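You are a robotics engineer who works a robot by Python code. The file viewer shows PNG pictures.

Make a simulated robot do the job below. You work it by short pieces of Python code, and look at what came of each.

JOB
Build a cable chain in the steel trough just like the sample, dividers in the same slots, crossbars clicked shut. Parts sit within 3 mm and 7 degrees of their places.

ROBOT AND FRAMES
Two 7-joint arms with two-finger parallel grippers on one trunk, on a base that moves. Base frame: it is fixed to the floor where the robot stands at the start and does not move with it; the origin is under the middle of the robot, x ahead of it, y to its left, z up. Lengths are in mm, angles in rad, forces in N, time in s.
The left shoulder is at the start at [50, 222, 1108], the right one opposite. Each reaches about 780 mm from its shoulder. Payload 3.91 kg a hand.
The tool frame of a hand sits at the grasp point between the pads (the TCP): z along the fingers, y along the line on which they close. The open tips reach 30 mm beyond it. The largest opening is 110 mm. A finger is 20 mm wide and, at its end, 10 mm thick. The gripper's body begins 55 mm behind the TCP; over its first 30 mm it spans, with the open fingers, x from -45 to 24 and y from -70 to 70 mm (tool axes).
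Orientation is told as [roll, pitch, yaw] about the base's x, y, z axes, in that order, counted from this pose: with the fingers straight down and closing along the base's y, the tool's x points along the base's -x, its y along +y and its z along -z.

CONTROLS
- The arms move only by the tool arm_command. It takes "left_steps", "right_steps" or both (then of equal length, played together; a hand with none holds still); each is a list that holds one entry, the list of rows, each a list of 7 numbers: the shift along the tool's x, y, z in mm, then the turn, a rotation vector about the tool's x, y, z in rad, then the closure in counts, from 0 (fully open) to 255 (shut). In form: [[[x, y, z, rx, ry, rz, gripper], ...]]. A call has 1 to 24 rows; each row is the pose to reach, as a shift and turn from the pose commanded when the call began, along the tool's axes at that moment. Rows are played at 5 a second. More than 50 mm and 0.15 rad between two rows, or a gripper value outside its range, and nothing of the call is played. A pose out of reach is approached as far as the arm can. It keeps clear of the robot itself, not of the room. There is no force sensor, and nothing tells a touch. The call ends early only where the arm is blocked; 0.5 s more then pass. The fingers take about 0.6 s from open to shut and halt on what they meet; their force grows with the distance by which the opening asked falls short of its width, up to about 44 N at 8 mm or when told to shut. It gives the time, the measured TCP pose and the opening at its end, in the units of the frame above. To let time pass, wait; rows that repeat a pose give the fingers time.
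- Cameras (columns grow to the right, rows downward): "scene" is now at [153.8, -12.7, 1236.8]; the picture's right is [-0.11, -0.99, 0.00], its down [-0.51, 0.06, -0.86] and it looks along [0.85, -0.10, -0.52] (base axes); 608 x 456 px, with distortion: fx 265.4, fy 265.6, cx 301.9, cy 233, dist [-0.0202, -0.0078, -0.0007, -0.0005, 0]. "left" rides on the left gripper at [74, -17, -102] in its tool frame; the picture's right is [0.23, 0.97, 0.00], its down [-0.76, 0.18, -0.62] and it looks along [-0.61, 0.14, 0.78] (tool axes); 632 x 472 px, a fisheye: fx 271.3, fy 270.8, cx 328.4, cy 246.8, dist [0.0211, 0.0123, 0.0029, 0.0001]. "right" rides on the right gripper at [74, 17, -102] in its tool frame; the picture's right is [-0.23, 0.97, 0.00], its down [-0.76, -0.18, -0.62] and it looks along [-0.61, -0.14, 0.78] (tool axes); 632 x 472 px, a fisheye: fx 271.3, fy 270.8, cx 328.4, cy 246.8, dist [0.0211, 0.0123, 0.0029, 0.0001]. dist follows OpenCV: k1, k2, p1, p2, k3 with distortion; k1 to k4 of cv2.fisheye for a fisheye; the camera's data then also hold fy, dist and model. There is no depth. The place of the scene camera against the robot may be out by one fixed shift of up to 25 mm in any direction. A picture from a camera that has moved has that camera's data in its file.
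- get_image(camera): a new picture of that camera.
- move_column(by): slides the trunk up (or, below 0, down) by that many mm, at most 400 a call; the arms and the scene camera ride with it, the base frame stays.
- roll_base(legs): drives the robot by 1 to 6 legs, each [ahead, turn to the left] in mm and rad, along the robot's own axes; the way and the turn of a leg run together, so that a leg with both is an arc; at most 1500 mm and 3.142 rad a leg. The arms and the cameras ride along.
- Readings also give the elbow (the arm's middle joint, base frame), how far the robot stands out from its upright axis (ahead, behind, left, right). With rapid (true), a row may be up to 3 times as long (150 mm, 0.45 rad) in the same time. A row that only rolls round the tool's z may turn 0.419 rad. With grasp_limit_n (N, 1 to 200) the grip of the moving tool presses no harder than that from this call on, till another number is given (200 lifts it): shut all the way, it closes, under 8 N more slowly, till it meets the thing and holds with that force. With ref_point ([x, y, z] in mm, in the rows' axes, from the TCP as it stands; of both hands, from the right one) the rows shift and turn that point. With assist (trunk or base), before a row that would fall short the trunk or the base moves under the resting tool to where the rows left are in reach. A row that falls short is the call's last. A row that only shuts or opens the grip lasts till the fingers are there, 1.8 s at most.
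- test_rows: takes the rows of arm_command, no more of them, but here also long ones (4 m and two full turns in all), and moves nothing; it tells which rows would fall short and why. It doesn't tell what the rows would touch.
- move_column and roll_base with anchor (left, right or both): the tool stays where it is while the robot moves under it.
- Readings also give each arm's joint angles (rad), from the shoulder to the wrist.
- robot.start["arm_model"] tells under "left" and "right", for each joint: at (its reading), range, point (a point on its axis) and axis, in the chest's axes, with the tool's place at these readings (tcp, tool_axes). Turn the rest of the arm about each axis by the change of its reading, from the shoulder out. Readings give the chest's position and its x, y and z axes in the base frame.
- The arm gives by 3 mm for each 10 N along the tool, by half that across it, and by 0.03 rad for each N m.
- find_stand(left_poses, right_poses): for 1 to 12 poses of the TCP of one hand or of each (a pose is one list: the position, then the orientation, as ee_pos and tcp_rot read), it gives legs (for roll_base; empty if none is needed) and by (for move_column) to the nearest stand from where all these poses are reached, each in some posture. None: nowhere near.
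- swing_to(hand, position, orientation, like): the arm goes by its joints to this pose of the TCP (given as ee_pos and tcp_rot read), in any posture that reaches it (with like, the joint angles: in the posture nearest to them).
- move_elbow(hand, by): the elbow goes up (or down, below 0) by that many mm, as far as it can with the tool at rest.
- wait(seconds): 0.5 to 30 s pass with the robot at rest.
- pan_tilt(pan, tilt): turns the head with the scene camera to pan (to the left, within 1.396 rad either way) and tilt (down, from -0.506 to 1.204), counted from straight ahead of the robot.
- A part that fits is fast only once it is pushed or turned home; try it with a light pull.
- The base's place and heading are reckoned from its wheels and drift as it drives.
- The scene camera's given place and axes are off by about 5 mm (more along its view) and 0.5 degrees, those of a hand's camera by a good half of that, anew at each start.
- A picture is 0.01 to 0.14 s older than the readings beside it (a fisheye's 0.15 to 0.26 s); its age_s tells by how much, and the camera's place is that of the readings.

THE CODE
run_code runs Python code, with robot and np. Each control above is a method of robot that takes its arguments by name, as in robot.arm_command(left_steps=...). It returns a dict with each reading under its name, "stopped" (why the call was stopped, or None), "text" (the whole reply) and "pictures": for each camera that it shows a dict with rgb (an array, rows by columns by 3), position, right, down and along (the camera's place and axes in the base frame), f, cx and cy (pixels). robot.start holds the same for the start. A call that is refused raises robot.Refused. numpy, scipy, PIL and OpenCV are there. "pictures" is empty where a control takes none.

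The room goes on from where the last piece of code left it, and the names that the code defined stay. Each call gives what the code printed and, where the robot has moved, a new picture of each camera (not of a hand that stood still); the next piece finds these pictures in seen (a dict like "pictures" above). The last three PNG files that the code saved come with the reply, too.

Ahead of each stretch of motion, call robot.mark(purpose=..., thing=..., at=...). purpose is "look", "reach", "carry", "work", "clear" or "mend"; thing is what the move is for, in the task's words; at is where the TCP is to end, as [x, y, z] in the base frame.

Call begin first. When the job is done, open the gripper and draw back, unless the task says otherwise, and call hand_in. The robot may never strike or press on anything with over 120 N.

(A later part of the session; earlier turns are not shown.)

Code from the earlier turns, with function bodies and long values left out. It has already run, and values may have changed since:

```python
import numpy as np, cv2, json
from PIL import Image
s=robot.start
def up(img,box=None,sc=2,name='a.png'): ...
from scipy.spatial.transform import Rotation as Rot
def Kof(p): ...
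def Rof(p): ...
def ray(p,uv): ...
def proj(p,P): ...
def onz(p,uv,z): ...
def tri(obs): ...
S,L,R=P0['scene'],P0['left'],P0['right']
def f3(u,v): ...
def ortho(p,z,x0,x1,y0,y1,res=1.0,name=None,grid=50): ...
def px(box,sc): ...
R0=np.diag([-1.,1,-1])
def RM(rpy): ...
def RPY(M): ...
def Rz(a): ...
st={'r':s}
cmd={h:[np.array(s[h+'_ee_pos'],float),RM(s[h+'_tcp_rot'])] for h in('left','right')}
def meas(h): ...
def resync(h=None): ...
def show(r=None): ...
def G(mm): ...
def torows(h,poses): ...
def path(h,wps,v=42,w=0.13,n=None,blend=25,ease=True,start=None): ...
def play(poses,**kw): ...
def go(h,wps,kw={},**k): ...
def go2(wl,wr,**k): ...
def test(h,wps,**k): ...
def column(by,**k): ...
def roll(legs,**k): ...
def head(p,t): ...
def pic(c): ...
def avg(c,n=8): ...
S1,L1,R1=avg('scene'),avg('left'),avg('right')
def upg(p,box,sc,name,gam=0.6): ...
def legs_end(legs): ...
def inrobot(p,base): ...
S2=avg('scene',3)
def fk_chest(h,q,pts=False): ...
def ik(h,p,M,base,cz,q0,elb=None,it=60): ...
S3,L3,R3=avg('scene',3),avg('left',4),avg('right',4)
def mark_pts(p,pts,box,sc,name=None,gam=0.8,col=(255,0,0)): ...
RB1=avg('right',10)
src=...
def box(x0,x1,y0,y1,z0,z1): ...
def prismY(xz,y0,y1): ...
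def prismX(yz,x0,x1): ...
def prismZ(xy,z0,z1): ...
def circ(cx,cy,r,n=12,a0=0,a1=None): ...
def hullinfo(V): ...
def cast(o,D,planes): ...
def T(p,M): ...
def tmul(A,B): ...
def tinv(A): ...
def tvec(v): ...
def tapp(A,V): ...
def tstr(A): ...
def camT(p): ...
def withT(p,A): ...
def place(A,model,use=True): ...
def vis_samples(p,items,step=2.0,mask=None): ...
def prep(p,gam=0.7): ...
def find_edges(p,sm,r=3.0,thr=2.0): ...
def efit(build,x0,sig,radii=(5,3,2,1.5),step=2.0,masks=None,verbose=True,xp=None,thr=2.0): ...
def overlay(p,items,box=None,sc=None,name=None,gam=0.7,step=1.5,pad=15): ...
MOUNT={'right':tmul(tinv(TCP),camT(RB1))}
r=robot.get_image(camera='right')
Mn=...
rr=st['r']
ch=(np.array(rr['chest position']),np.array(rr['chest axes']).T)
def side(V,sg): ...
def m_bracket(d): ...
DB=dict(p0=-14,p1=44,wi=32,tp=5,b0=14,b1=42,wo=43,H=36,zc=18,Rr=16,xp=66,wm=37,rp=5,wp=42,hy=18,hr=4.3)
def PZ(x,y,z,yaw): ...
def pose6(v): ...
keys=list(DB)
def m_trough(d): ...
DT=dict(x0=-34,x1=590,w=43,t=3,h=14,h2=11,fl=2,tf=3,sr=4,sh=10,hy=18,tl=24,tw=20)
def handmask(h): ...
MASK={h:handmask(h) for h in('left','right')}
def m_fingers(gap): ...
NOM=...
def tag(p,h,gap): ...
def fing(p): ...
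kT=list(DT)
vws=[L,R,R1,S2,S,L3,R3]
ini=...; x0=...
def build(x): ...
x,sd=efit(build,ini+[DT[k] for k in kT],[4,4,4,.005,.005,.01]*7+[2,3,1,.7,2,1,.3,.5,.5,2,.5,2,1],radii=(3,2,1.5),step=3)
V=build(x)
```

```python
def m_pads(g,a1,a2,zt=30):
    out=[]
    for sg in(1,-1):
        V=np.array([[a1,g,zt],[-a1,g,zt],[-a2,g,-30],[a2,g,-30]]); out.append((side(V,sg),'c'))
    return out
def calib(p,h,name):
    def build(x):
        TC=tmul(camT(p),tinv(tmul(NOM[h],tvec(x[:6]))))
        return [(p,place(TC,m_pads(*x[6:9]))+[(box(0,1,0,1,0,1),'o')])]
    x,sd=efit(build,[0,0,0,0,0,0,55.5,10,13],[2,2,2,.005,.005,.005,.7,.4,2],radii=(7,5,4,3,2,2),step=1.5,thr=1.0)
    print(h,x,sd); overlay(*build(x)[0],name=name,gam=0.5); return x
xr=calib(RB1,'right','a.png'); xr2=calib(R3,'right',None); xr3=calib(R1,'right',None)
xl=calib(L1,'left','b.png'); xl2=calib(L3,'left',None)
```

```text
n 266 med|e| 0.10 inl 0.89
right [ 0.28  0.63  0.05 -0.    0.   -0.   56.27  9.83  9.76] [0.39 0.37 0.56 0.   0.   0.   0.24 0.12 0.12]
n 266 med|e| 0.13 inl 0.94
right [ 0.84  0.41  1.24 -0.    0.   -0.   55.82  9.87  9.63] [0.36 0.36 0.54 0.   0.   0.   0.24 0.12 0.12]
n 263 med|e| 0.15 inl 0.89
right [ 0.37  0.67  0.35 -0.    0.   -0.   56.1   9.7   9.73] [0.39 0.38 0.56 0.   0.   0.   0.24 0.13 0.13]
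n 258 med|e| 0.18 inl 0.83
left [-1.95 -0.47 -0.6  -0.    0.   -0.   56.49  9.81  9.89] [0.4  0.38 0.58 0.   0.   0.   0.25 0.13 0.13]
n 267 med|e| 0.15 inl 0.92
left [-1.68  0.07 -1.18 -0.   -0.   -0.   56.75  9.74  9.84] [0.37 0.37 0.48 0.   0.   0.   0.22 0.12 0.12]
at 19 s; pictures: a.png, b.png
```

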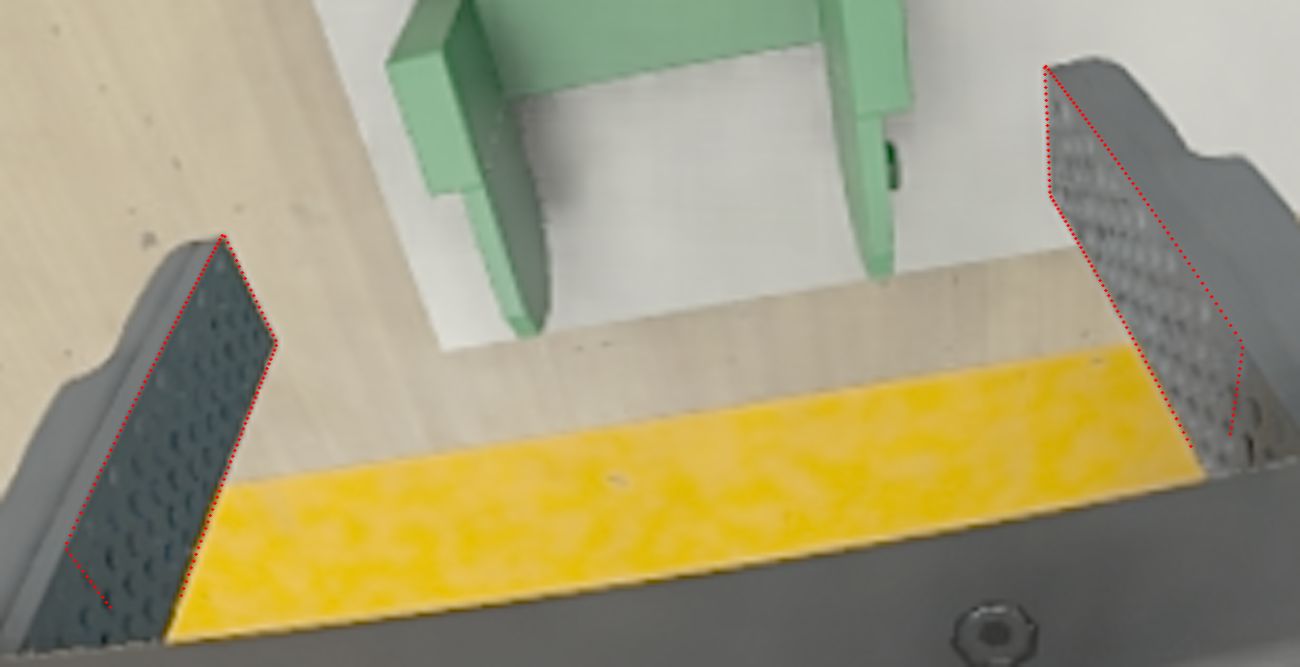

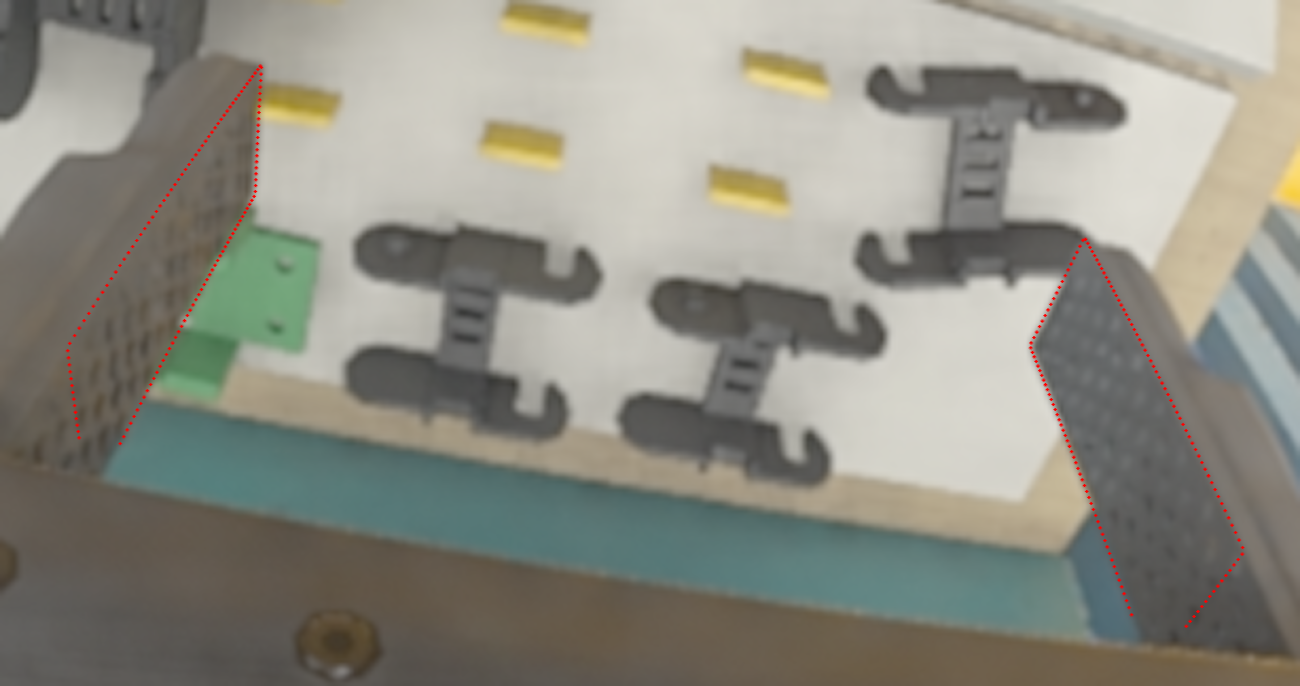

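```python
CAL={'right':tmul(NOM['right'],tvec((xr[:6]*2+xr2[:6]+xr3[:6])/4)),'left':tmul(NOM['left'],tvec((xl[:6]+xl2[:6])/2))}
print(np.degrees(xr[3:6]),np.degrees(xr2[3:6]),np.degrees(xr3[3:6]),np.degrees(xl[3:6]),np.degrees(xl2[3:6]))
def tavg(A,B,w=.5): return (A[0]*(1-w)+B[0]*w, A[1]@Rot.from_rotvec(w*Rot.from_matrix(A[1].T@B[1]).as_rotvec()).as_matrix())
LOG=[]
def fixcam(p,h):
    a=tmul(camT(p),tinv(NOM[h])); b=meas(h); tc=tavg(a,b)
    q=withT(p,tmul(tc,CAL[h])); q.update(hand=h,gap=st['r'][h+'_finger_gap'],mask=MASK[h],tcp=tc,cmd=(cmd[h][0].copy(),cmd[h][1].copy()),tcpcam=a,tcpmeas=b)
    LOG.append(q); return q
def snap(h,n=8):
    q=fixcam(avg(h,n),h); print('snap',h,'cam-cmd',q['tcpcam'][0]-cmd[h][0],'meas-cmd',q['tcpmeas'][0]-cmd[h][0],'rot',np.degrees(Rot.from_matrix(q['tcp'][1]@cmd[h][1].T).as_rotvec()),'gap',q['gap']); return q
def fing(p):
    if 'hand' not in p: return []
    return place(p['tcp'] if 'tcp' in p else tmul(camT(p),tinv(NOM[p['hand']])),m_fingers(p['gap']+1.6))
def tocmd(p,target):
    """commanded pose that brings the TCP to target (given in the picture's world)"""
    return (target[0]+p['cmd'][0]-p['tcp'][0], (p['cmd'][1]@p['tcp'][1].T)@target[1])
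RB1=fixcam(RB1,'right')
DB.update(p0=-16,p1=43.5,wi=32,tp=5,b0=16.5,b1=43,wo=42,H=42,zc=21,Rr=20,xp=65,wm=36.6,rp=4.7,wp=41,hr=4.6)
def fitpose(p,model,x0,sig=(5,5,3,.004,.004,.05),others=[],radii=(6,4,3,2,1.5),name=None,**k):
    b=lambda x:[(p,place(pose6(x),model)+others+fing(p))]
    x,sd=efit(b,x0,sig,radii=radii,**k)
    print(' pose',x[:3],np.degrees(x[3:]),'sd',sd[:3],np.degrees(sd[3:]))
    if name: overlay(*b(x)[0],name=name)
    return x
xb=fitpose(RB1,m_bracket(DB),[880,-353,876,0,0,-1.46],name='a.png')
GB=(np.array([29.5,0,51.]),R0)
tg=tocmd(RB1,tmul(PZ(*xb[:3],xb[5]),GB)); print(tg[0],RPY(tg[1]))
robot.mark(purpose='reach',thing='end bracket with pins',at=list(tg[0]))
go('right',[(tg[0],tg[1],0)],v=30); show()
RB2=snap('right'); xb2=fitpose(RB2,m_bracket(DB),xb,name='b.png')
```

```text
[-0.09  0.25 -0.11] [-0.11  0.04 -0.06] [-0.04  0.22 -0.08] [-0.27  0.06 -0.06] [-0.06 -0.03 -0.09]
n 535 med|e| 0.27 inl 0.84
 pose [ 880.09 -354.57  876.05] [ -0.07   0.06 -83.59] sd [0.08 0.09 0.23] [0.13 0.16 0.09]
[ 883.31 -382.08  923.84] [-0.    0.   -1.46]
t 20.4 stopped None base [230.0, -230.6, 1.281] chest [228.0, -233.5, 1232.6]
  left [192.4, 321.1, 1203.5] [-0.001, 0.0, 1.277] gap 110.0 q [2.033, 0.552, -1.799, 1.258, -1.206, 1.71, -2.452] elb [-35.9, 149.5, 1347.9] err [-0.1  0.1  0. ]
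  right [882.5, -384.5, 925.0] [-0.001, 0.004, -1.457] gap 109.8 q [1.733, 2.304, -1.957, 1.463, -1.649, 1.297, -1.216] elb [625.0, -491.9, 1195.8] err [-0.81 -2.42  1.16]
snap right cam-cmd [ 0.66 -1.42  3.01] meas-cmd [-0.81 -2.42  1.16] rot [ 0.01 -0.06  0.14] gap 109.8
n 666 med|e| 0.35 inl 0.73
 pose [ 880.26 -355.67  872.18] [ -0.26   0.05 -83.7 ] sd [0.05 0.07 0.14] [0.1  0.12 0.07]
at 20 s; pictures: scene, right, a.png, b.png
```

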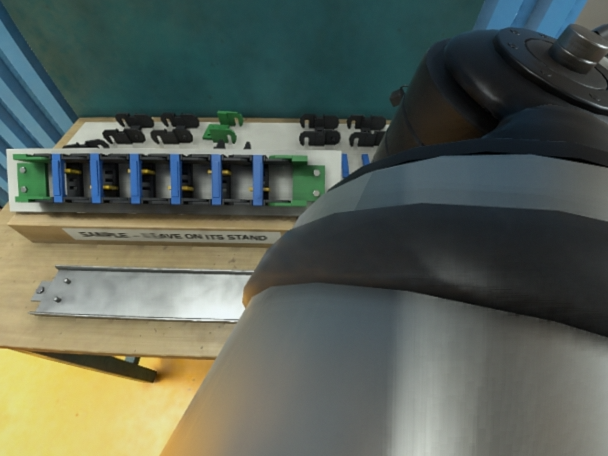

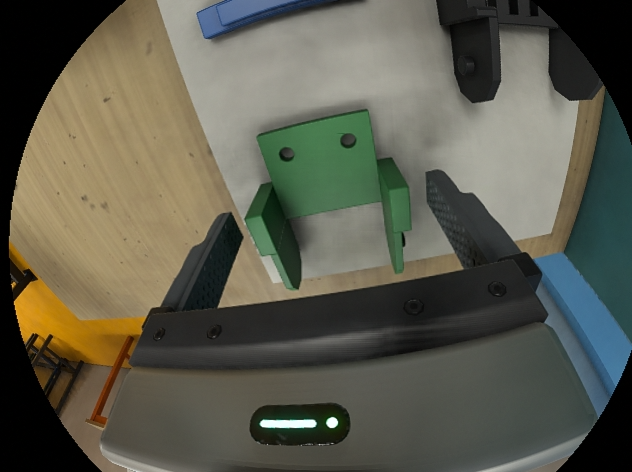

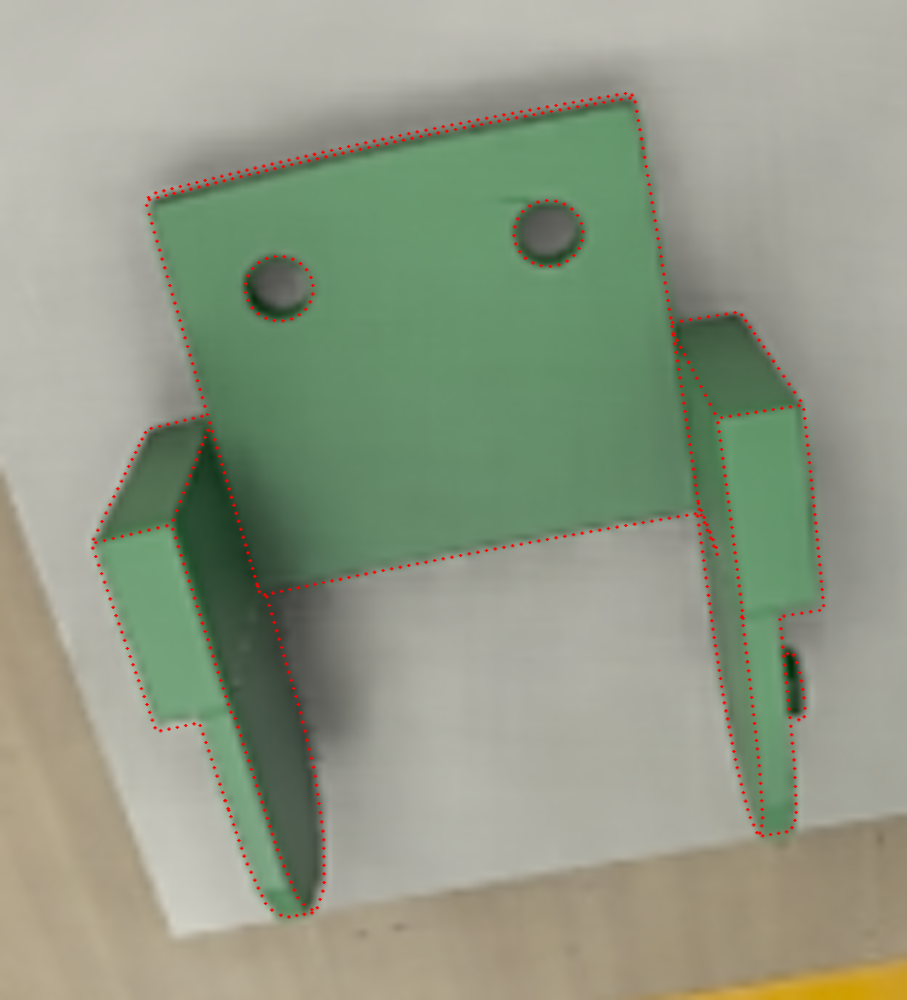

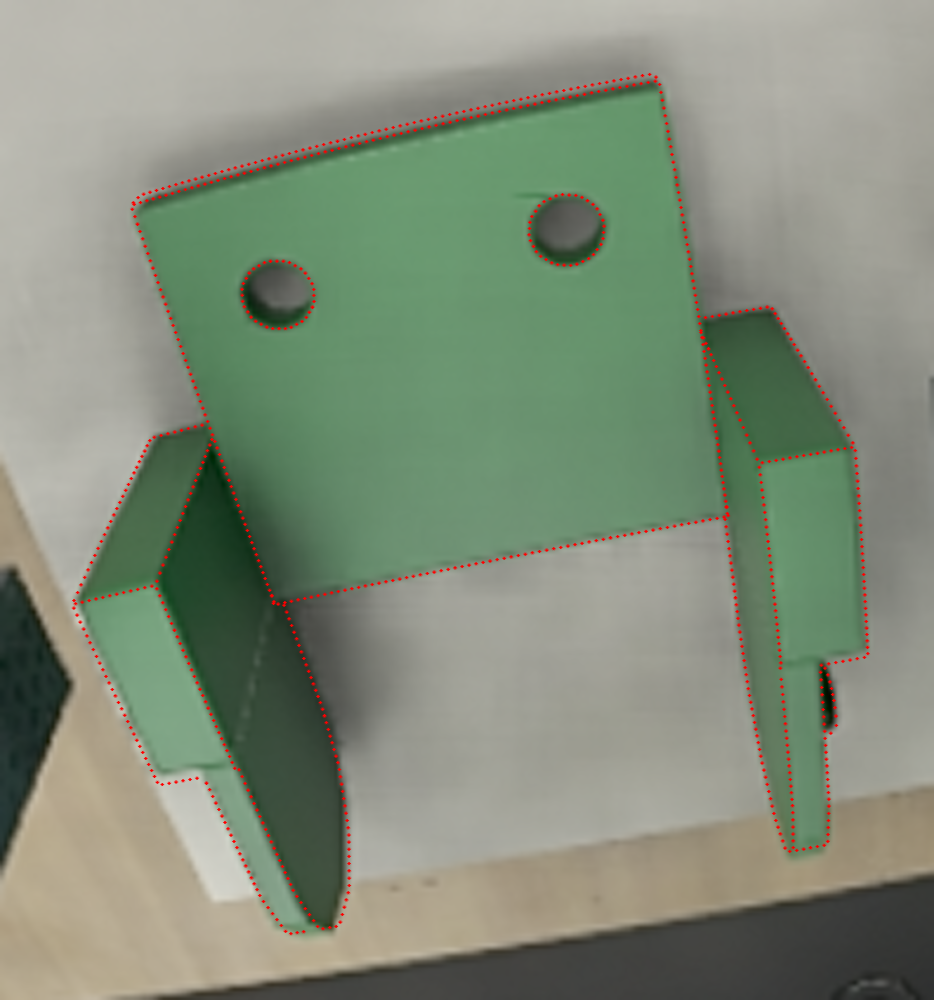

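```python
keys=list(DB)
def shift(p,v):  # perturb camera
    A=camT(p); return withT(p,(A[0]+np.array(v[:3]),Rot.from_rotvec(np.array(v[3:6])).as_matrix()@A[1]))
for p in(RB1,RB2,S1,S2): prep(p)
xs1=fitpose(S1,m_bracket(DB),[867,-377,872,0,0,-1.47],sig=(8,8,4,0.003,.003,.03),step=1.2,radii=(4,3,2))
xs2=fitpose(S2,m_bracket(DB),[867,-377,872,0,0,-1.47],sig=(8,8,4,0.003,.003,.03),step=1.2,radii=(4,3,2))
def build(x):
    m=m_bracket(dict(zip(keys,x[24:]))); A=pose6(x[:6])
    return [(shift(RB1,x[6:12]),place(A,m)+fing(RB1)),(RB2,place(A,m)+fing(RB2)),(S1,place(pose6(x[12:18]),m)),(S2,place(pose6(x[18:24]),m))]
x,sd=efit(build,list(xb2)+[0]*6+list(xs1)+list(xs2)+[DB[k] for k in keys],[5,5,5,.004,.004,.02]+[.8,.8,.6,.002,.002,.002]+[8,8,8,.005,.005,.02]*2+[2]*len(keys),radii=(4,3,2,1.5,1.5),step=1.5)
print(x[:24].reshape(-1,6)*[1,1,1,57.3,57.3,57.3]); print({k:(round(a,1),round(b,1)) for k,a,b in zip(keys,x[24:].tolist(),sd[24:].tolist())})
V=build(x); overlay(*V[1],name='a.png'); overlay(*V[2],name='b.png',step=1,sc=12);overlay(*V[3],name='c.png',step=1,sc=12); xbb=x.copy()
```

```text
n 301 med|e| 0.33 inl 0.73
 pose [ 863.52 -380.31  875.48] [  0.13   0.02 -85.11] sd [1.91 1.58 1.81] [0.16 0.17 0.37]
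n 366 med|e| 0.32 inl 0.73
 pose [ 864.27 -383.95  875.88] [  0.17   0.07 -85.38] sd [1.7  1.34 1.3 ] [0.15 0.16 0.29]
n 2127 med|e| 0.22 inl 0.83
[[ 879.86 -357.47  869.96   -0.26    0.19  -83.74]
 [   0.24   -0.94   -1.35   -0.03    0.02   -0.08]
 [ 868.37 -382.46  873.02    0.27   -0.01  -84.68]
 [ 867.67 -384.9   875.09    0.24   -0.05  -84.6 ]]
{'p0': (-16.8, 0.1), 'p1': (45.4, 0.3), 'wi': (33.4, 0.2), 'tp': (1.0, 0.3), 'b0': (17.3, 0.2), 'b1': (44.1, 0.3), 'wo': (43.6, 0.3), 'H': (39.4, 0.4), 'zc': (17.7, 0.4), 'Rr': (22.0, 0.2), 'xp': (66.5, 0.5), 'wm': (37.8, 0.2), 'rp': (5.3, 0.4), 'wp': (42.6, 0.3), 'hy': (18.8, 0.1), 'hr': (4.8, 0.1)}
at 20 s; pictures: a.png, b.png, c.png
```

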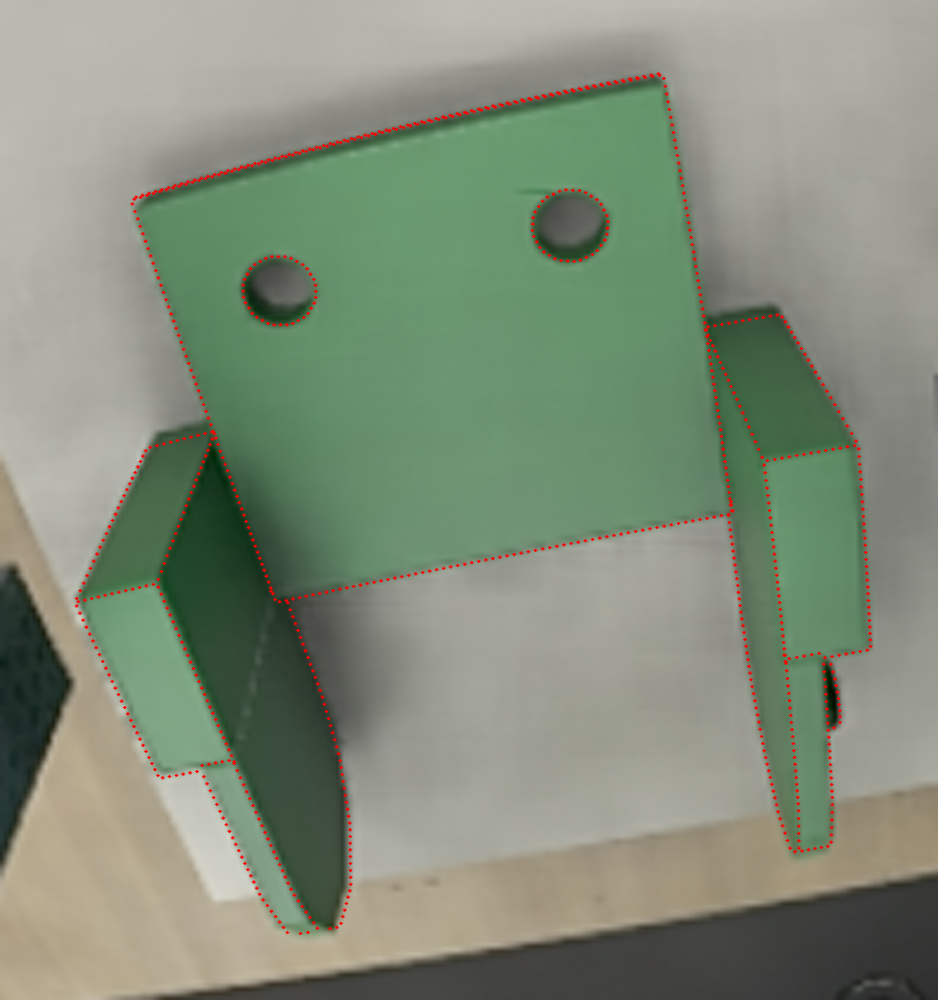

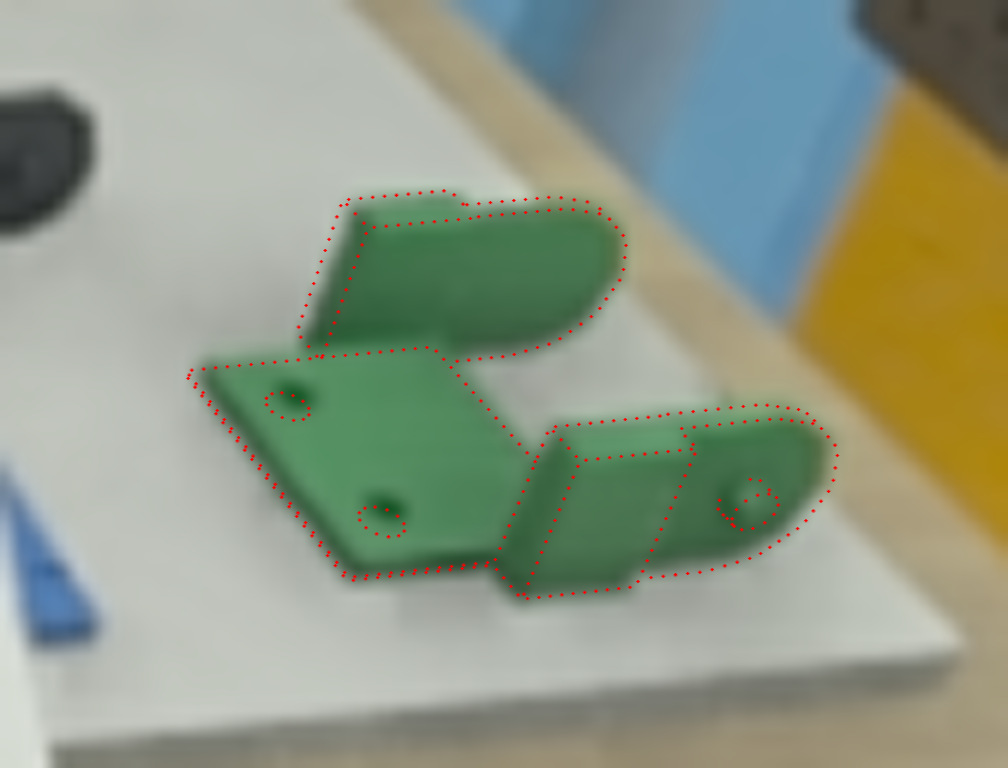

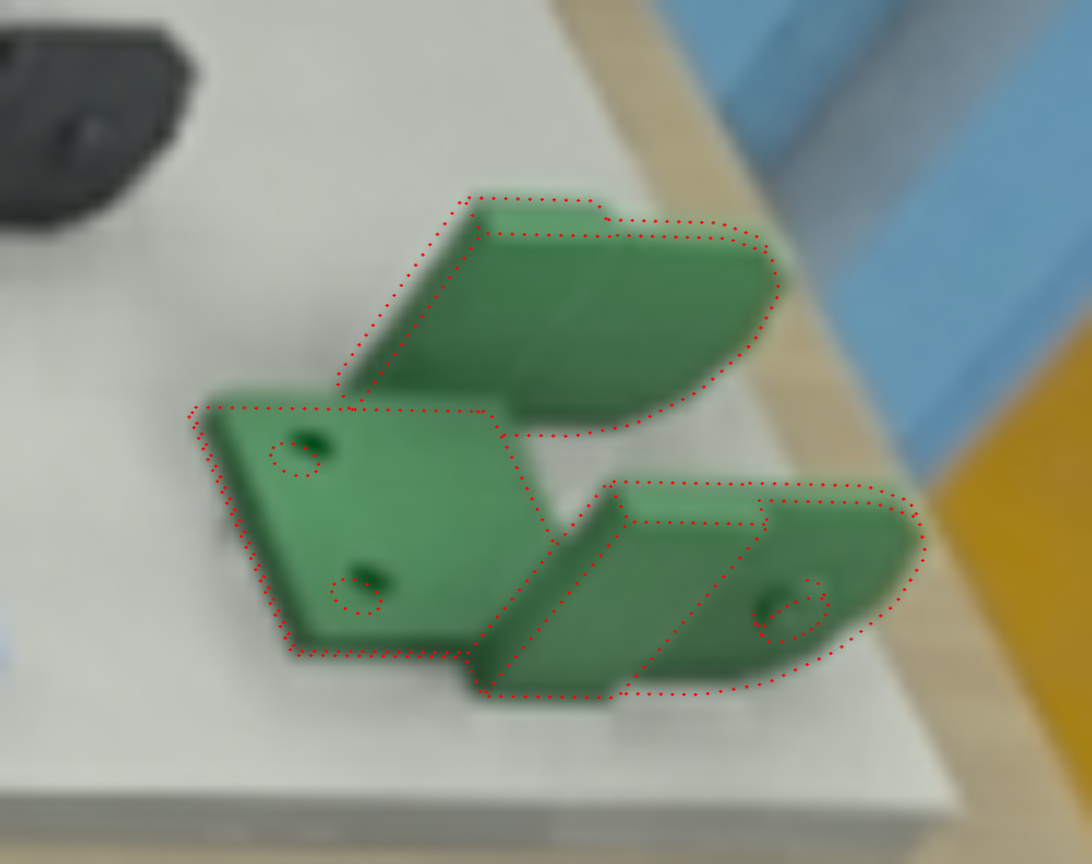

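```python
import time, os, shutil
print(os.cpu_count(), shutil.which('gcc'), shutil.which('cc'))
try:
    import numba; print('numba')
except Exception as e: print(e)
t=time.time(); D=ray(RB2,np.random.rand(300000,2)*400); print(time.time()-t)
pl=[hullinfo(V)[0] for V,k in m_bracket(DB) if k=='s']; t=time.time(); cast(np.array([0,0,200.]),D,pl); print(time.time()-t)
```

```text
2 None None
No module named 'numba'
0.8992576599121094
0.6303274631500244
at 20 s; pictures: none, as the robot has not moved
```

```python
src2=r'''
import scipy.sparse as sp
SS=3; _RC={}
def camrays(p):
    key=(p['model'],p['rgb'].shape)
    if key not in _RC:
        Hh,W=p['rgb'].shape[:2]; u=(np.arange(W*SS)+.5)/SS-.5; v=(np.arange(Hh*SS)+.5)/SS-.5
        U,V=np.meshgrid(u,v); q=withT(p,(np.zeros(3),np.eye(3)))
        _RC[key]=ray(q,np.c_[U.ravel(),V.ravel()]).reshape(Hh*SS,W*SS,3).astype(np.float32)
    return _RC[key]
def oid(kind): return kind[1:] if len(kind)>1 else ''
def render(p,items,roi):
    x0,y0,x1,y1=roi; D=camrays(p)[y0*SS:y1*SS,x0*SS:x1*SS]; o,Rc=camT(p)
    Z=np.full(D.shape[:2],1e9,np.float32); Lb=np.zeros(D.shape[:2],np.int32); regs={}; info=[('bg',None)]
    for V,kind in items:
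        if kind[0]=='c': continue
        E,ed=hullinfo(V); ed=np.array(ed); tt=np.linspace(0,1,9)[:,None,None]
        uv=proj(p,(V[ed[:,0]]*(1-tt)+V[ed[:,1]]*tt).reshape(-1,3))
        a0,b0=np.floor((uv.min(0)-1.5-[x0,y0])*SS).astype(int); a1,b1=np.ceil((uv.max(0)+2.5-[x0,y0])*SS).astype(int)
        a0=max(a0,0);b0=max(b0,0);a1=min(a1,D.shape[1]);b1=min(b1,D.shape[0])
        if a1<=a0 or b1<=b0: continue
        d=D[b0:b1,a0:a1]; nc=(E[:,:3]@Rc).astype(np.float32); num=-(E[:,:3]@o+E[:,3])
        t0=np.zeros(d.shape[:2],np.float32); t1=np.full(d.shape[:2],1e9,np.float32); f=np.zeros(d.shape[:2],np.int32)
        for k in range(len(E)):
            den=d@nc[k]
            with np.errstate(all='ignore'): t=np.float32(num[k])/den
            if num[k]<0:
                t=np.where(den<0,t,np.float32(2e9)); m=t>t0; t0=np.where(m,t,t0)
                if kind[0]=='o': rid=-1
                else:
                    key=(oid(kind),)+tuple(np.round(E[k,:3],2))+(round(num[k]*2),)
                    if key not in regs: regs[key]=len(info); info.append((oid(kind),E[k,:3]))
                    rid=regs[key]
                f[m]=rid
            else: t1=np.where(den>0,np.minimum(t1,t),t1)
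        hit=(t0<t1)&(t0>0)&(t0<Z[b0:b1,a0:a1]); Z[b0:b1,a0:a1][hit]=t0[hit]; Lb[b0:b1,a0:a1][hit]=f[hit]
    return Lb,Z,info
def gb(a,s): return cv2.GaussianBlur(a,(0,0),s,borderType=cv2.BORDER_REPLICATE)
def psf_of(p): return {'right':0.5,'left':0.95}.get(p.get('hand'),0.7)
def photo_lin(p,items,extra=0.6,roi=None):
    sm=vis_samples(p,[(V,k[0]) for V,k in items if k[0]!='c'],0.6,p.get('mask'),thr=0.97)
    if len(sm['K'])<5: return None
    Hh,W=p['rgb'].shape[:2]; uv=sm['uv']
    if roi is None: roi=(max(0,int(uv[:,0].min())-10),max(0,int(uv[:,1].min())-10),min(W,int(uv[:,0].max())+11),min(Hh,int(uv[:,1].max())+11))
    x0,y0,x1,y1=roi; h,w=y1-y0,x1-x0
    Lb,Z,info=render(p,items,roi); sg=np.hypot(psf_of(p),extra)
    I=gb(p.get('f32',p['rgb']).astype(np.float32),extra)[y0:y1,x0:x1]
    def down(m): return gb(m.reshape(m.shape[0]//SS,SS,m.shape[1]//SS,SS).mean((1,3),dtype=np.float32),sg)
    valid=down((Lb<0).astype(np.float32))<0.02
    if p.get('mask') is not None: valid&=p['mask'][y0:y1,x0:x1]
    if p['model']=='fisheye':
        yy,xx=np.mgrid[y0:y1,x0:x1]; valid&=np.hypot(xx-p['cx'],yy-p['cy'])<308
    vf=valid.astype(np.float32)
    from scipy.ndimage import find_objects
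    RG=[]
    for r,sl in enumerate(find_objects(Lb+1)):
        if sl is None: continue
        ya=max(0,sl[0].start//SS-6);yb=min(h,sl[0].stop//SS+7);xa=max(0,sl[1].start//SS-6);xb=min(w,sl[1].stop//SS+7)
        al=down((Lb[ya*SS:yb*SS,xa*SS:xb*SS]==r).astype(np.float32)); s_=(slice(ya,yb),slice(xa,xb))
        wt=al**6*vf[s_]+1e-3*al*vf[s_]
        c0=(I[s_]*wt[...,None]).sum((0,1))/(wt.sum()+1e-9)
        RG.append([r,s_,al,np.broadcast_to(c0,al.shape+(3,)).astype(np.float32).copy()])
    def synth():
        o=np.zeros_like(I)
        for r,s_,al,c in RG: o[s_]+=al[...,None]*c
        return o
    for it in range(5):
        e=I-synth()
        for g in RG:
            r,s_,al,c=g; wt=al**3*vf[s_]; den=wt*al
            d0=(e[s_]*wt[...,None]).sum((0,1))/(den.sum()+0.3)*0.8; dc=d0
            if it>=1:
                wt=al**10*vf[s_]; ee=e[s_]-al[...,None]*d0; sl_=2.5
                dc=d0+gb(ee*wt[...,None],sl_)/(gb(wt*al,sl_)+0.03)[...,None]
            g[3]=(c+dc).astype(np.float32); e[s_]-=al[...,None]*dc
    syn=synth(); e=I-syn
    # colours on both sides of each sample
    C=np.zeros((len(uv),2,3)); ok=np.ones(len(uv),bool); byr={g[0]:g for g in RG}; ul=uv-[x0,y0]
    for k,sn in enumerate((1,-1)):
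        q=np.round((ul+sn*0.4*sm['n']+.5)*SS-.5).astype(int); q[:,0]=np.clip(q[:,0],0,w*SS-1); q[:,1]=np.clip(q[:,1],0,h*SS-1); lb=Lb[q[:,1],q[:,0]]; ok&=lb>=0
        for r in np.unique(lb):
            if r<0: continue
            g=byr[r]; m=lb==r; yy=np.clip(np.round(ul[m,1]).astype(int)-g[1][0].start,0,g[2].shape[0]-1); xx=np.clip(np.round(ul[m,0]).astype(int)-g[1][1].start,0,g[2].shape[1]-1)
            C[m,k]=g[3][yy,xx]
    dC=(C[:,1]-C[:,0])*(ok*sm['len'])[:,None]   # moving the edge along +n spreads the minus side
    s2=np.sqrt(sg**2+1/12); rr=int(np.ceil(2.5*s2)); oy,ox=np.mgrid[-rr:rr+1,-rr:rr+1]; 
    PX=np.round(ul[:,0]).astype(int)[:,None]+ox.ravel(); PY=np.round(ul[:,1]).astype(int)[:,None]+oy.ravel()
    Wt=np.exp(-((PX-ul[:,:1])**2+(PY-ul[:,1:])**2)/2/s2**2)/(2*np.pi*s2**2); m=(PX>=0)&(PX<w)&(PY>=0)&(PY<h)
    m&=valid[np.clip(PY,0,h-1),np.clip(PX,0,w-1)]
    B=sp.csr_matrix((Wt[m],((PY*w+PX)[m],np.nonzero(m)[0])),shape=(h*w,len(uv)))
    act=np.nonzero(np.asarray(B.sum(1)).ravel()>0.03)[0]; B=B[act]
    con=B@np.linalg.norm(dC,axis=1)
    return dict(sm=sm,B=B,dC=dC,e=e.reshape(-1,3)[act],con=con,roi=roi,syn=syn,I=I,valid=valid)
def allv(items): return np.vstack([V for V,k in items if k[0]!='c'])
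def pfit(build,x0,sig,extras=(1.2,0.8,0.6,0.6,0.6),xp=None,verbose=True):
    x=np.array(x0,float); xp=x.copy() if xp is None else np.array(xp,float); sig=np.array(sig,float); fr=np.nonzero(sig>0)[0]
    for ex in extras:
        views=build(x); LN=[photo_lin(p,it,ex) for p,it in views]
        def pos(vs):
            out=[]
            for (p,it),l in zip(vs,LN):
                if l is None: out.append(None); continue
                AV=allv(it); s_=l['sm']; out.append((proj(p,AV[s_['I']]*(1-s_['t'])+AV[s_['J']]*s_['t'])*s_['n']).sum(1))
            return out
        p0=pos(views); Jn=[]
        for i in fr:
            xx=x.copy(); xx[i]+=1e-3*sig[i]; Jn.append([None if a is None else (a-b)/1e-3 for a,b in zip(pos(build(xx)),p0)])
        Js=[];Es=[];Sg=[]
        for vi,l in enumerate(LN):
            if l is None: continue
            Jv=np.array([j[vi] for j in Jn]).T
            Js.append(np.stack([l['B']@(Jv*l['dC'][:,c:c+1]) for c in range(3)],1).mean(1,keepdims=True) if False else np.stack([l['B']@(Jv*l['dC'][:,c:c+1]) for c in range(3)],1)); Es.append(l['e']); Sg.append(2.0+0.12*l['con'])
        Jm=np.concatenate(Js);E=np.concatenate(Es);Sg=np.concatenate(Sg); z=(x-xp)[fr]/sig[fr]; dz=np.zeros(len(fr))
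        for it in range(6):
            ee=E-Jm@dz; r2=(ee**2).mean(1)/Sg**2; ww=1/Sg**2/(1+r2/4)/25.
            Jw=(Jm*np.sqrt(ww)[:,None,None]).reshape(-1,len(fr)); Hs=Jw.T@Jw+np.eye(len(fr))
            dz=np.linalg.solve(Hs,Jw.T@(E*np.sqrt(ww)[:,None]).ravel()-z)
        x[fr]+=dz*sig[fr]*1.25
    sd=np.zeros(len(x)); sd[fr]=np.sqrt(np.diag(np.linalg.inv(Hs)))*sig[fr]
    if verbose: print('pfit n',len(E),'rms/sig %.2f'%np.sqrt(np.median(r2)),'cost %.3f'%np.log1p(r2).mean(),'last step/sd %.1f'%np.abs(dz*sig[fr]/sd[fr]).max())
    return x,sd
def compare(p,items,name=None,gam=0.6,W=1500):
    l=photo_lin(p,items,0.3); f=lambda a:(np.clip(a/255,0,1)**gam*255).astype(np.uint8)
    d=np.clip(128+3*(l['I']-l['syn']),0,255).astype(np.uint8); d[~l['valid']]=0
    im=np.hstack([f(l['I']),f(l['syn']),d]) if l['I'].shape[1]<1.5*l['I'].shape[0] else np.vstack([f(l['I']),f(l['syn']),d])
    sc=min(W/im.shape[1],1200/im.shape[0]); im=cv2.resize(im,None,fx=sc,fy=sc,interpolation=cv2.INTER_CUBIC)
    if name: Image.fromarray(im).save(name)
    return im
'''
src=src.replace("def vis_samples(p,items,step=2.0,mask=None):","def vis_samples(p,items,step=2.0,mask=None,thr=0.8):")
src=src.replace("for k,(V,kind) in enumerate(items):\n        if kind=='c'","for k,(V,kind) in enumerate(items):\n        kind=kind[0]\n        if kind=='c'")
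src=src.replace("Sm.append((k,i,j,t,kind=='c'))","Sm.append((k,i,j,t,kind=='c',1./n))")
src=src.replace("K,I,J,t,isc,X,uv=[a[ok] for a in(K,I,J,t,isc,X,uv)]","K,I,J,t,isc,X,uv,fr=[a[ok] for a in(K,I,J,t,isc,X,uv,Sm[:,5])]")
src=src.replace("tg=proj(p,X+0.1*e)-uv; tg/=","tg=proj(p,X+0.1*e)-uv; ln=np.linalg.norm(tg,axis=1)*10*fr*np.linalg.norm(AV[J]-AV[I],axis=1); tg/=")
src=src.replace("real=((Na*Nb).sum(1)<0.8)","real=((Na*Nb).sum(1)<thr)").replace("n=n[ok],X=X[ok])","n=n[ok],X=X[ok],len=ln[ok])")
src=src.replace("return [(tapp(A,V),k if use or k=='c' else 'o') for V,k in model if use or k!='c']","return [(tapp(A,V),(k+use if isinstance(use,str) else k) if use else 'o') for V,k in model if use or k!='c']")
exec(src); exec(src2); open('lib_fit.py','w').write(src+src2)
def m_bracket(d):
    m=[(box(d['p0'],d['p1'],-d['wi'],d['wi'],0,d['tp']),'s')]
    for sg in(1,-1):
        m.append((side(box(d['b0'],d['b1'],d['wi'],d['wo'],0,d['H']),sg),'s'))
        m.append((side(prismY(endprof(d,d['b1']-1,d['xp'],1),d['wi'],d['wm']),sg),'s'))
        m.append((side(prismY(circ(d['xp'],d['zc'],d['rp'],12),d['wm']-1,d['wp']),sg),'s'))
        m.append((prismZ(circ(0,sg*d['hy'],d['hr'],12),d['tp']-.5,d['tp']+.02),'sh'))
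    return m
def endprof(d,xa,xp,sg):
    zc,H=d['zc'],d['H']
    return [(xa,d['z0']),(xp+sg*d['e0'],d['z0']),(xp+sg*d['e1'],zc-d['f1']),(xp+sg*d['Rr'],zc-d['f2']),(xp+sg*d['Rr'],zc+d['f3']),(xp+sg*d['e4'],zc+d['f4']),(xp+sg*d['e5'],H),(xa,H)]
a=upg(RB2,(425,0,610,115),7,'a.png',0.45); upg(RB1,(400,0,560,100),8,'b.png',0.45); upg(S2,(370,32,490,88),12,'c.png',0.5)
```

```text
at 20 s; pictures: a.png, b.png, c.png
```

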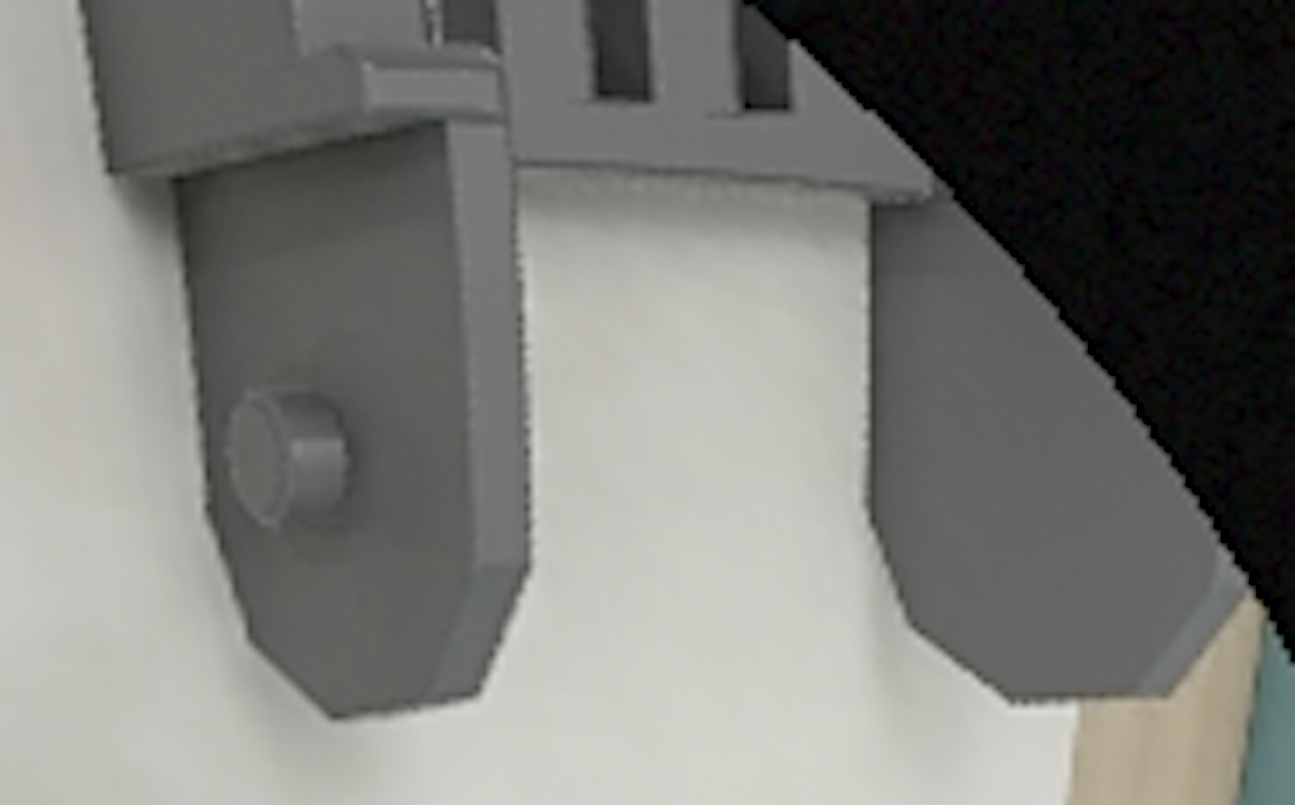

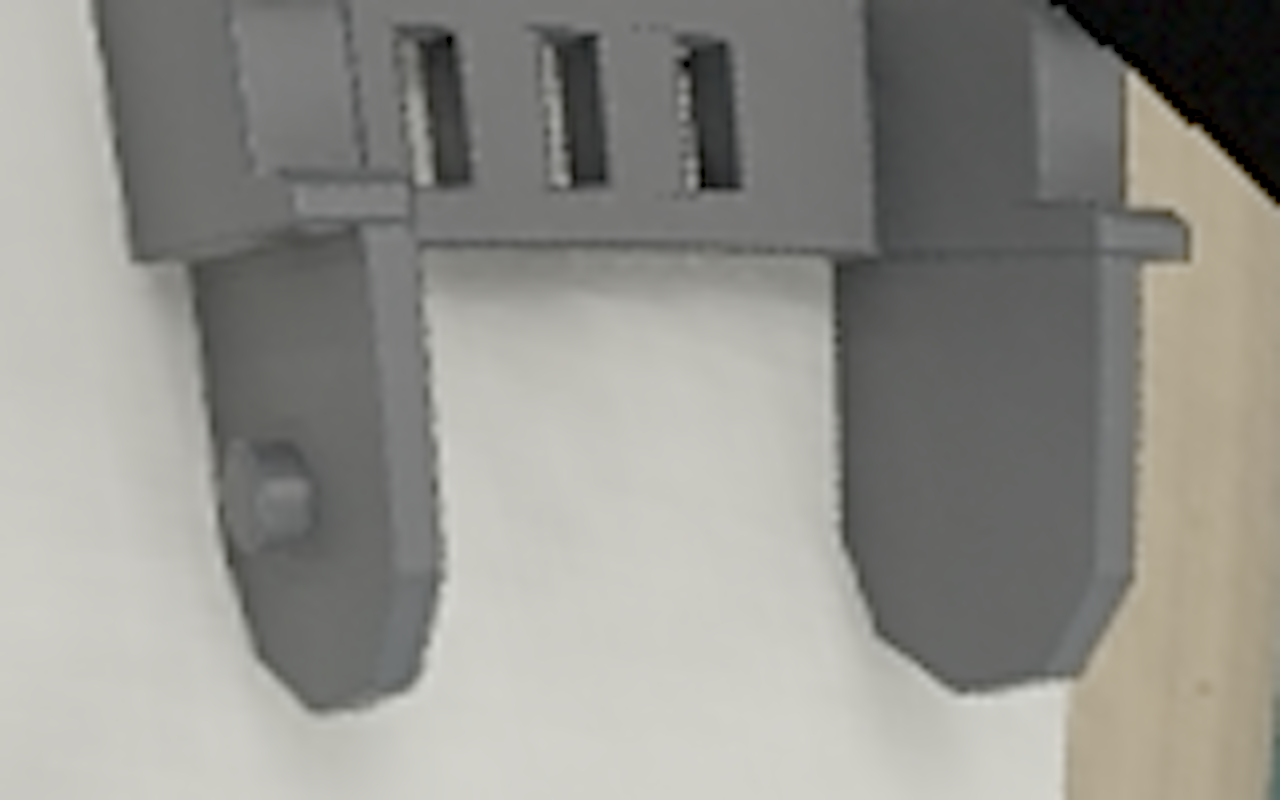

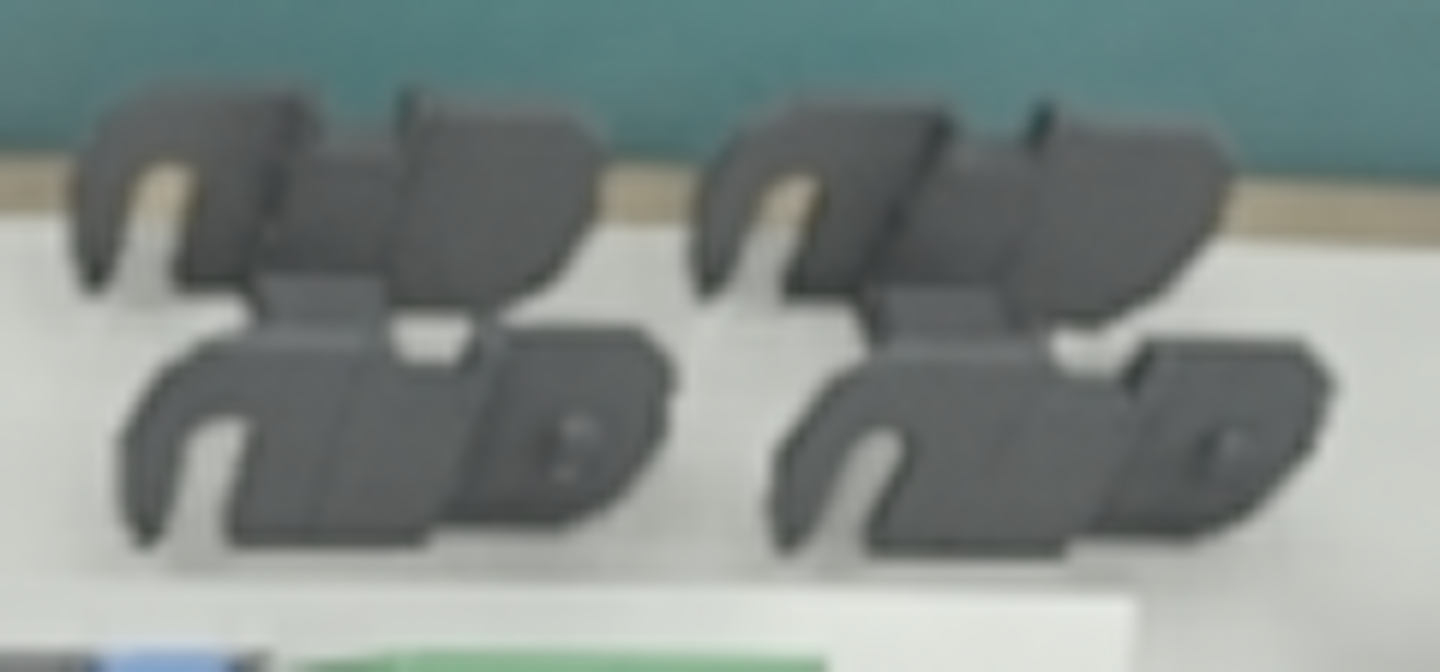

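```python
def endprof(d,xa,xp,sg):
    zc,Rr=d['zc'],d['Rr']
    return [(xa,zc-Rr)]+[(xp+sg*x,z) for x,z in circ(0,zc,Rr,5,-np.pi/2,np.pi/2)]+[(xa,zc+Rr)]
DB=dict(p0=-16,p1=44,wi=32.5,tp=4,b0=17,b1=43,wo=42.5,H=41,zc=20.5,Rr=20,xp=66,wm=37,rp=5,wp=41.5,hy=18.3,hr=4.7)
keys=list(DB)
xa=fitpose(RB2,m_bracket(DB),xb2,radii=(3,2)); 
t=time.time()
def build(x):
    m=m_bracket(dict(zip(keys,x[24:]))); A=pose6(x[:6])
    return [(shift(RB1,x[6:12]),place(A,m)+fing(RB1)),(RB2,place(A,m)+fing(RB2)),(S1,place(pose6(x[12:18]),m)),(S2,place(pose6(x[18:24]),m))]
x0=list(xa)+[0,0,-1,0,0,0]+list(xs1)+list(xs2)+[DB[k] for k in keys]; xp=list(x0); xp[8]=0
x,sd=pfit(build,x0,[5,5,5,.004,.004,.02]+[.8,.8,.6,.002,.002,.002]+[8,8,8,.005,.005,.02]*2+[2]*len(keys),extras=(1.5,1.2,.8,.6,.6,.6,.6,.6),xp=xp)
print(time.time()-t)
print(x[:24].reshape(-1,6)*[1,1,1,57.3,57.3,57.3]); print({k:(round(a,1),round(b,1)) for k,a,b in zip(keys,x[24:].tolist(),sd[24:].tolist())})
V=build(x); compare(*V[1],name='a.png'); compare(*V[3],name='b.png'); xbb=x.copy()
```

```text
n 617 med|e| 0.30 inl 0.73
 pose [ 880.21 -356.24  871.32] [ -0.32  -0.01 -83.86] sd [0.05 0.07 0.12] [0.1  0.11 0.07]
pfit n 11146 rms/sig 0.45 cost 0.396 last step/sd 0.2
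15.9393310546875
[[ 880.18 -356.58  868.1    -0.13    0.05  -83.83]
 [   0.55   -1.15   -2.61    0.01    0.07   -0.12]
 [ 872.21 -386.43  866.73    0.5     0.07  -84.96]
 [ 873.78 -390.28  868.11    0.65    0.19  -85.1 ]]
{'p0': (-15.4, 0.9), 'p1': (44.2, 0.9), 'wi': (32.8, 0.2), 'tp': (6.5, 0.2), 'b0': (17.1, 0.9), 'b1': (43.4, 0.9), 'wo': (42.9, 0.2), 'H': (43.3, 0.3), 'zc': (21.1, 0.2), 'Rr': (22.1, 0.2), 'xp': (65.6, 0.9), 'wm': (37.3, 0.2), 'rp': (5.7, 0.2), 'wp': (41.9, 0.2), 'hy': (18.3, 2.0), 'hr': (4.7, 2.0)}
at 20 s; pictures: a.png, b.png
```

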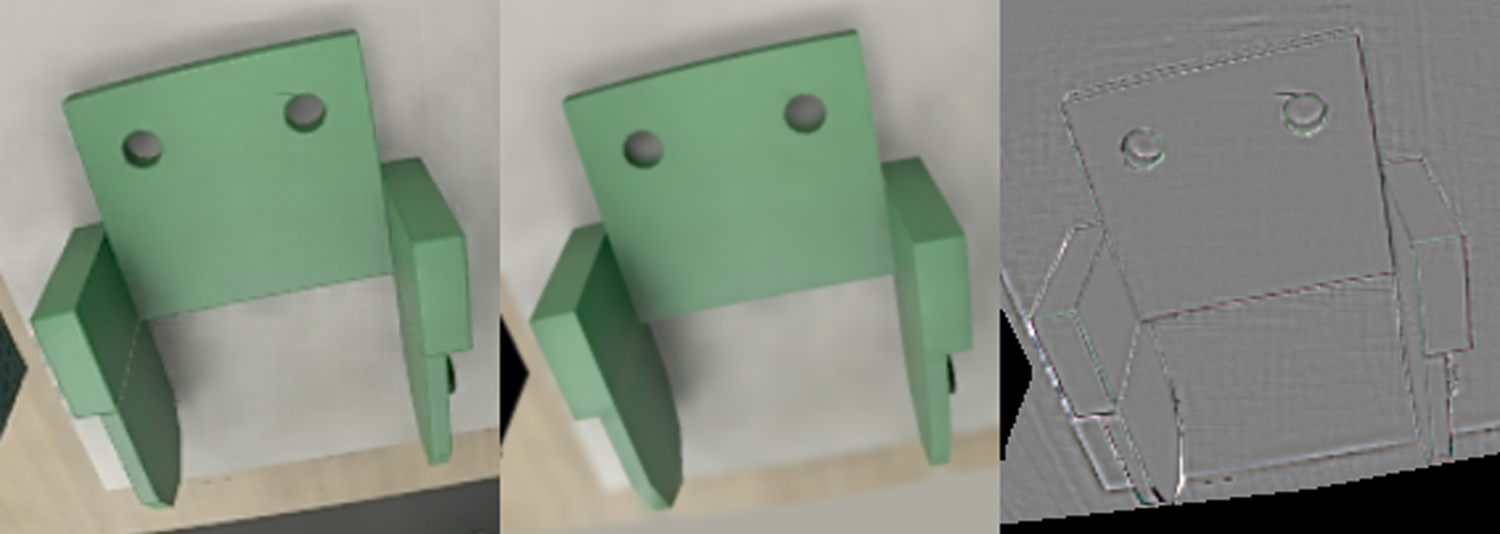

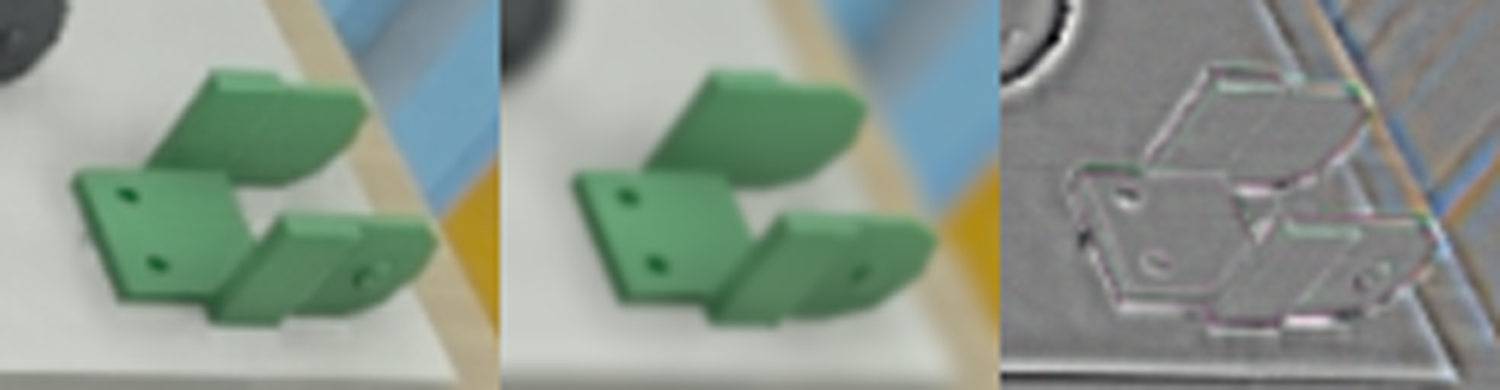

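```python
src=src.replace("o=p['position']; planes=[]; Sm=[]","o=p['position']; planes=[]; Sm=[]; oids=[hash(k[1:]) for V,k in items if k[0]!='c']+[0]")
src=src.replace("ok&=real|isc","oids=np.array(oids); ok&=real|isc|(oids[Ia]!=oids[Ib])")
src2=src2.replace("[(V,k[0]) for V,k in items if k[0]!='c']","[(V,k) for V,k in items if k[0]!='c']")
exec(src); exec(src2); open('lib_fit.py','w').write(src+src2)
tg=tocmd(RB2,tmul(PZ(*xbb[:3],xbb[5]),(np.array([30.,0,52.]),R0))); print(tg[0]-cmd['right'][0])
robot.mark(purpose='reach',thing='end bracket with pins',at=list(tg[0]))
play({'right':[(tg[0],tg[1],G(100)),(tg[0],tg[1],255)]}); show()
RB3=snap('right'); upg(RB3,(180,80,500,320),4,'a.png',0.7)
```

```text
[ 0.17 -2.41 -5.83]
t 21.4 stopped None base [230.0, -230.6, 1.281] chest [228.2, -232.7, 1231.7]
  left [192.2, 321.2, 1203.2] [-0.003, 0.0, 1.277] gap 110.0 q [2.033, 0.552, -1.799, 1.258, -1.204, 1.712, -2.454] elb [-35.9, 149.5, 1347.9] err [-0.3  0.2 -0.3]
  right [881.3, -384.9, 923.2] [0.0, 0.001, -1.469] gap 82.7 q [1.754, 2.309, -1.965, 1.459, -1.665, 1.302, -1.211] elb [622.2, -492.9, 1191.7] err [-2.19 -0.41  5.19]
snap right cam-cmd [ 0.54 -0.06  5.9 ] meas-cmd [-2.19 -0.41  5.19] rot [ 0.04 -0.01 -0.18] gap 82.7
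at 21 s; pictures: scene, right, a.png
```

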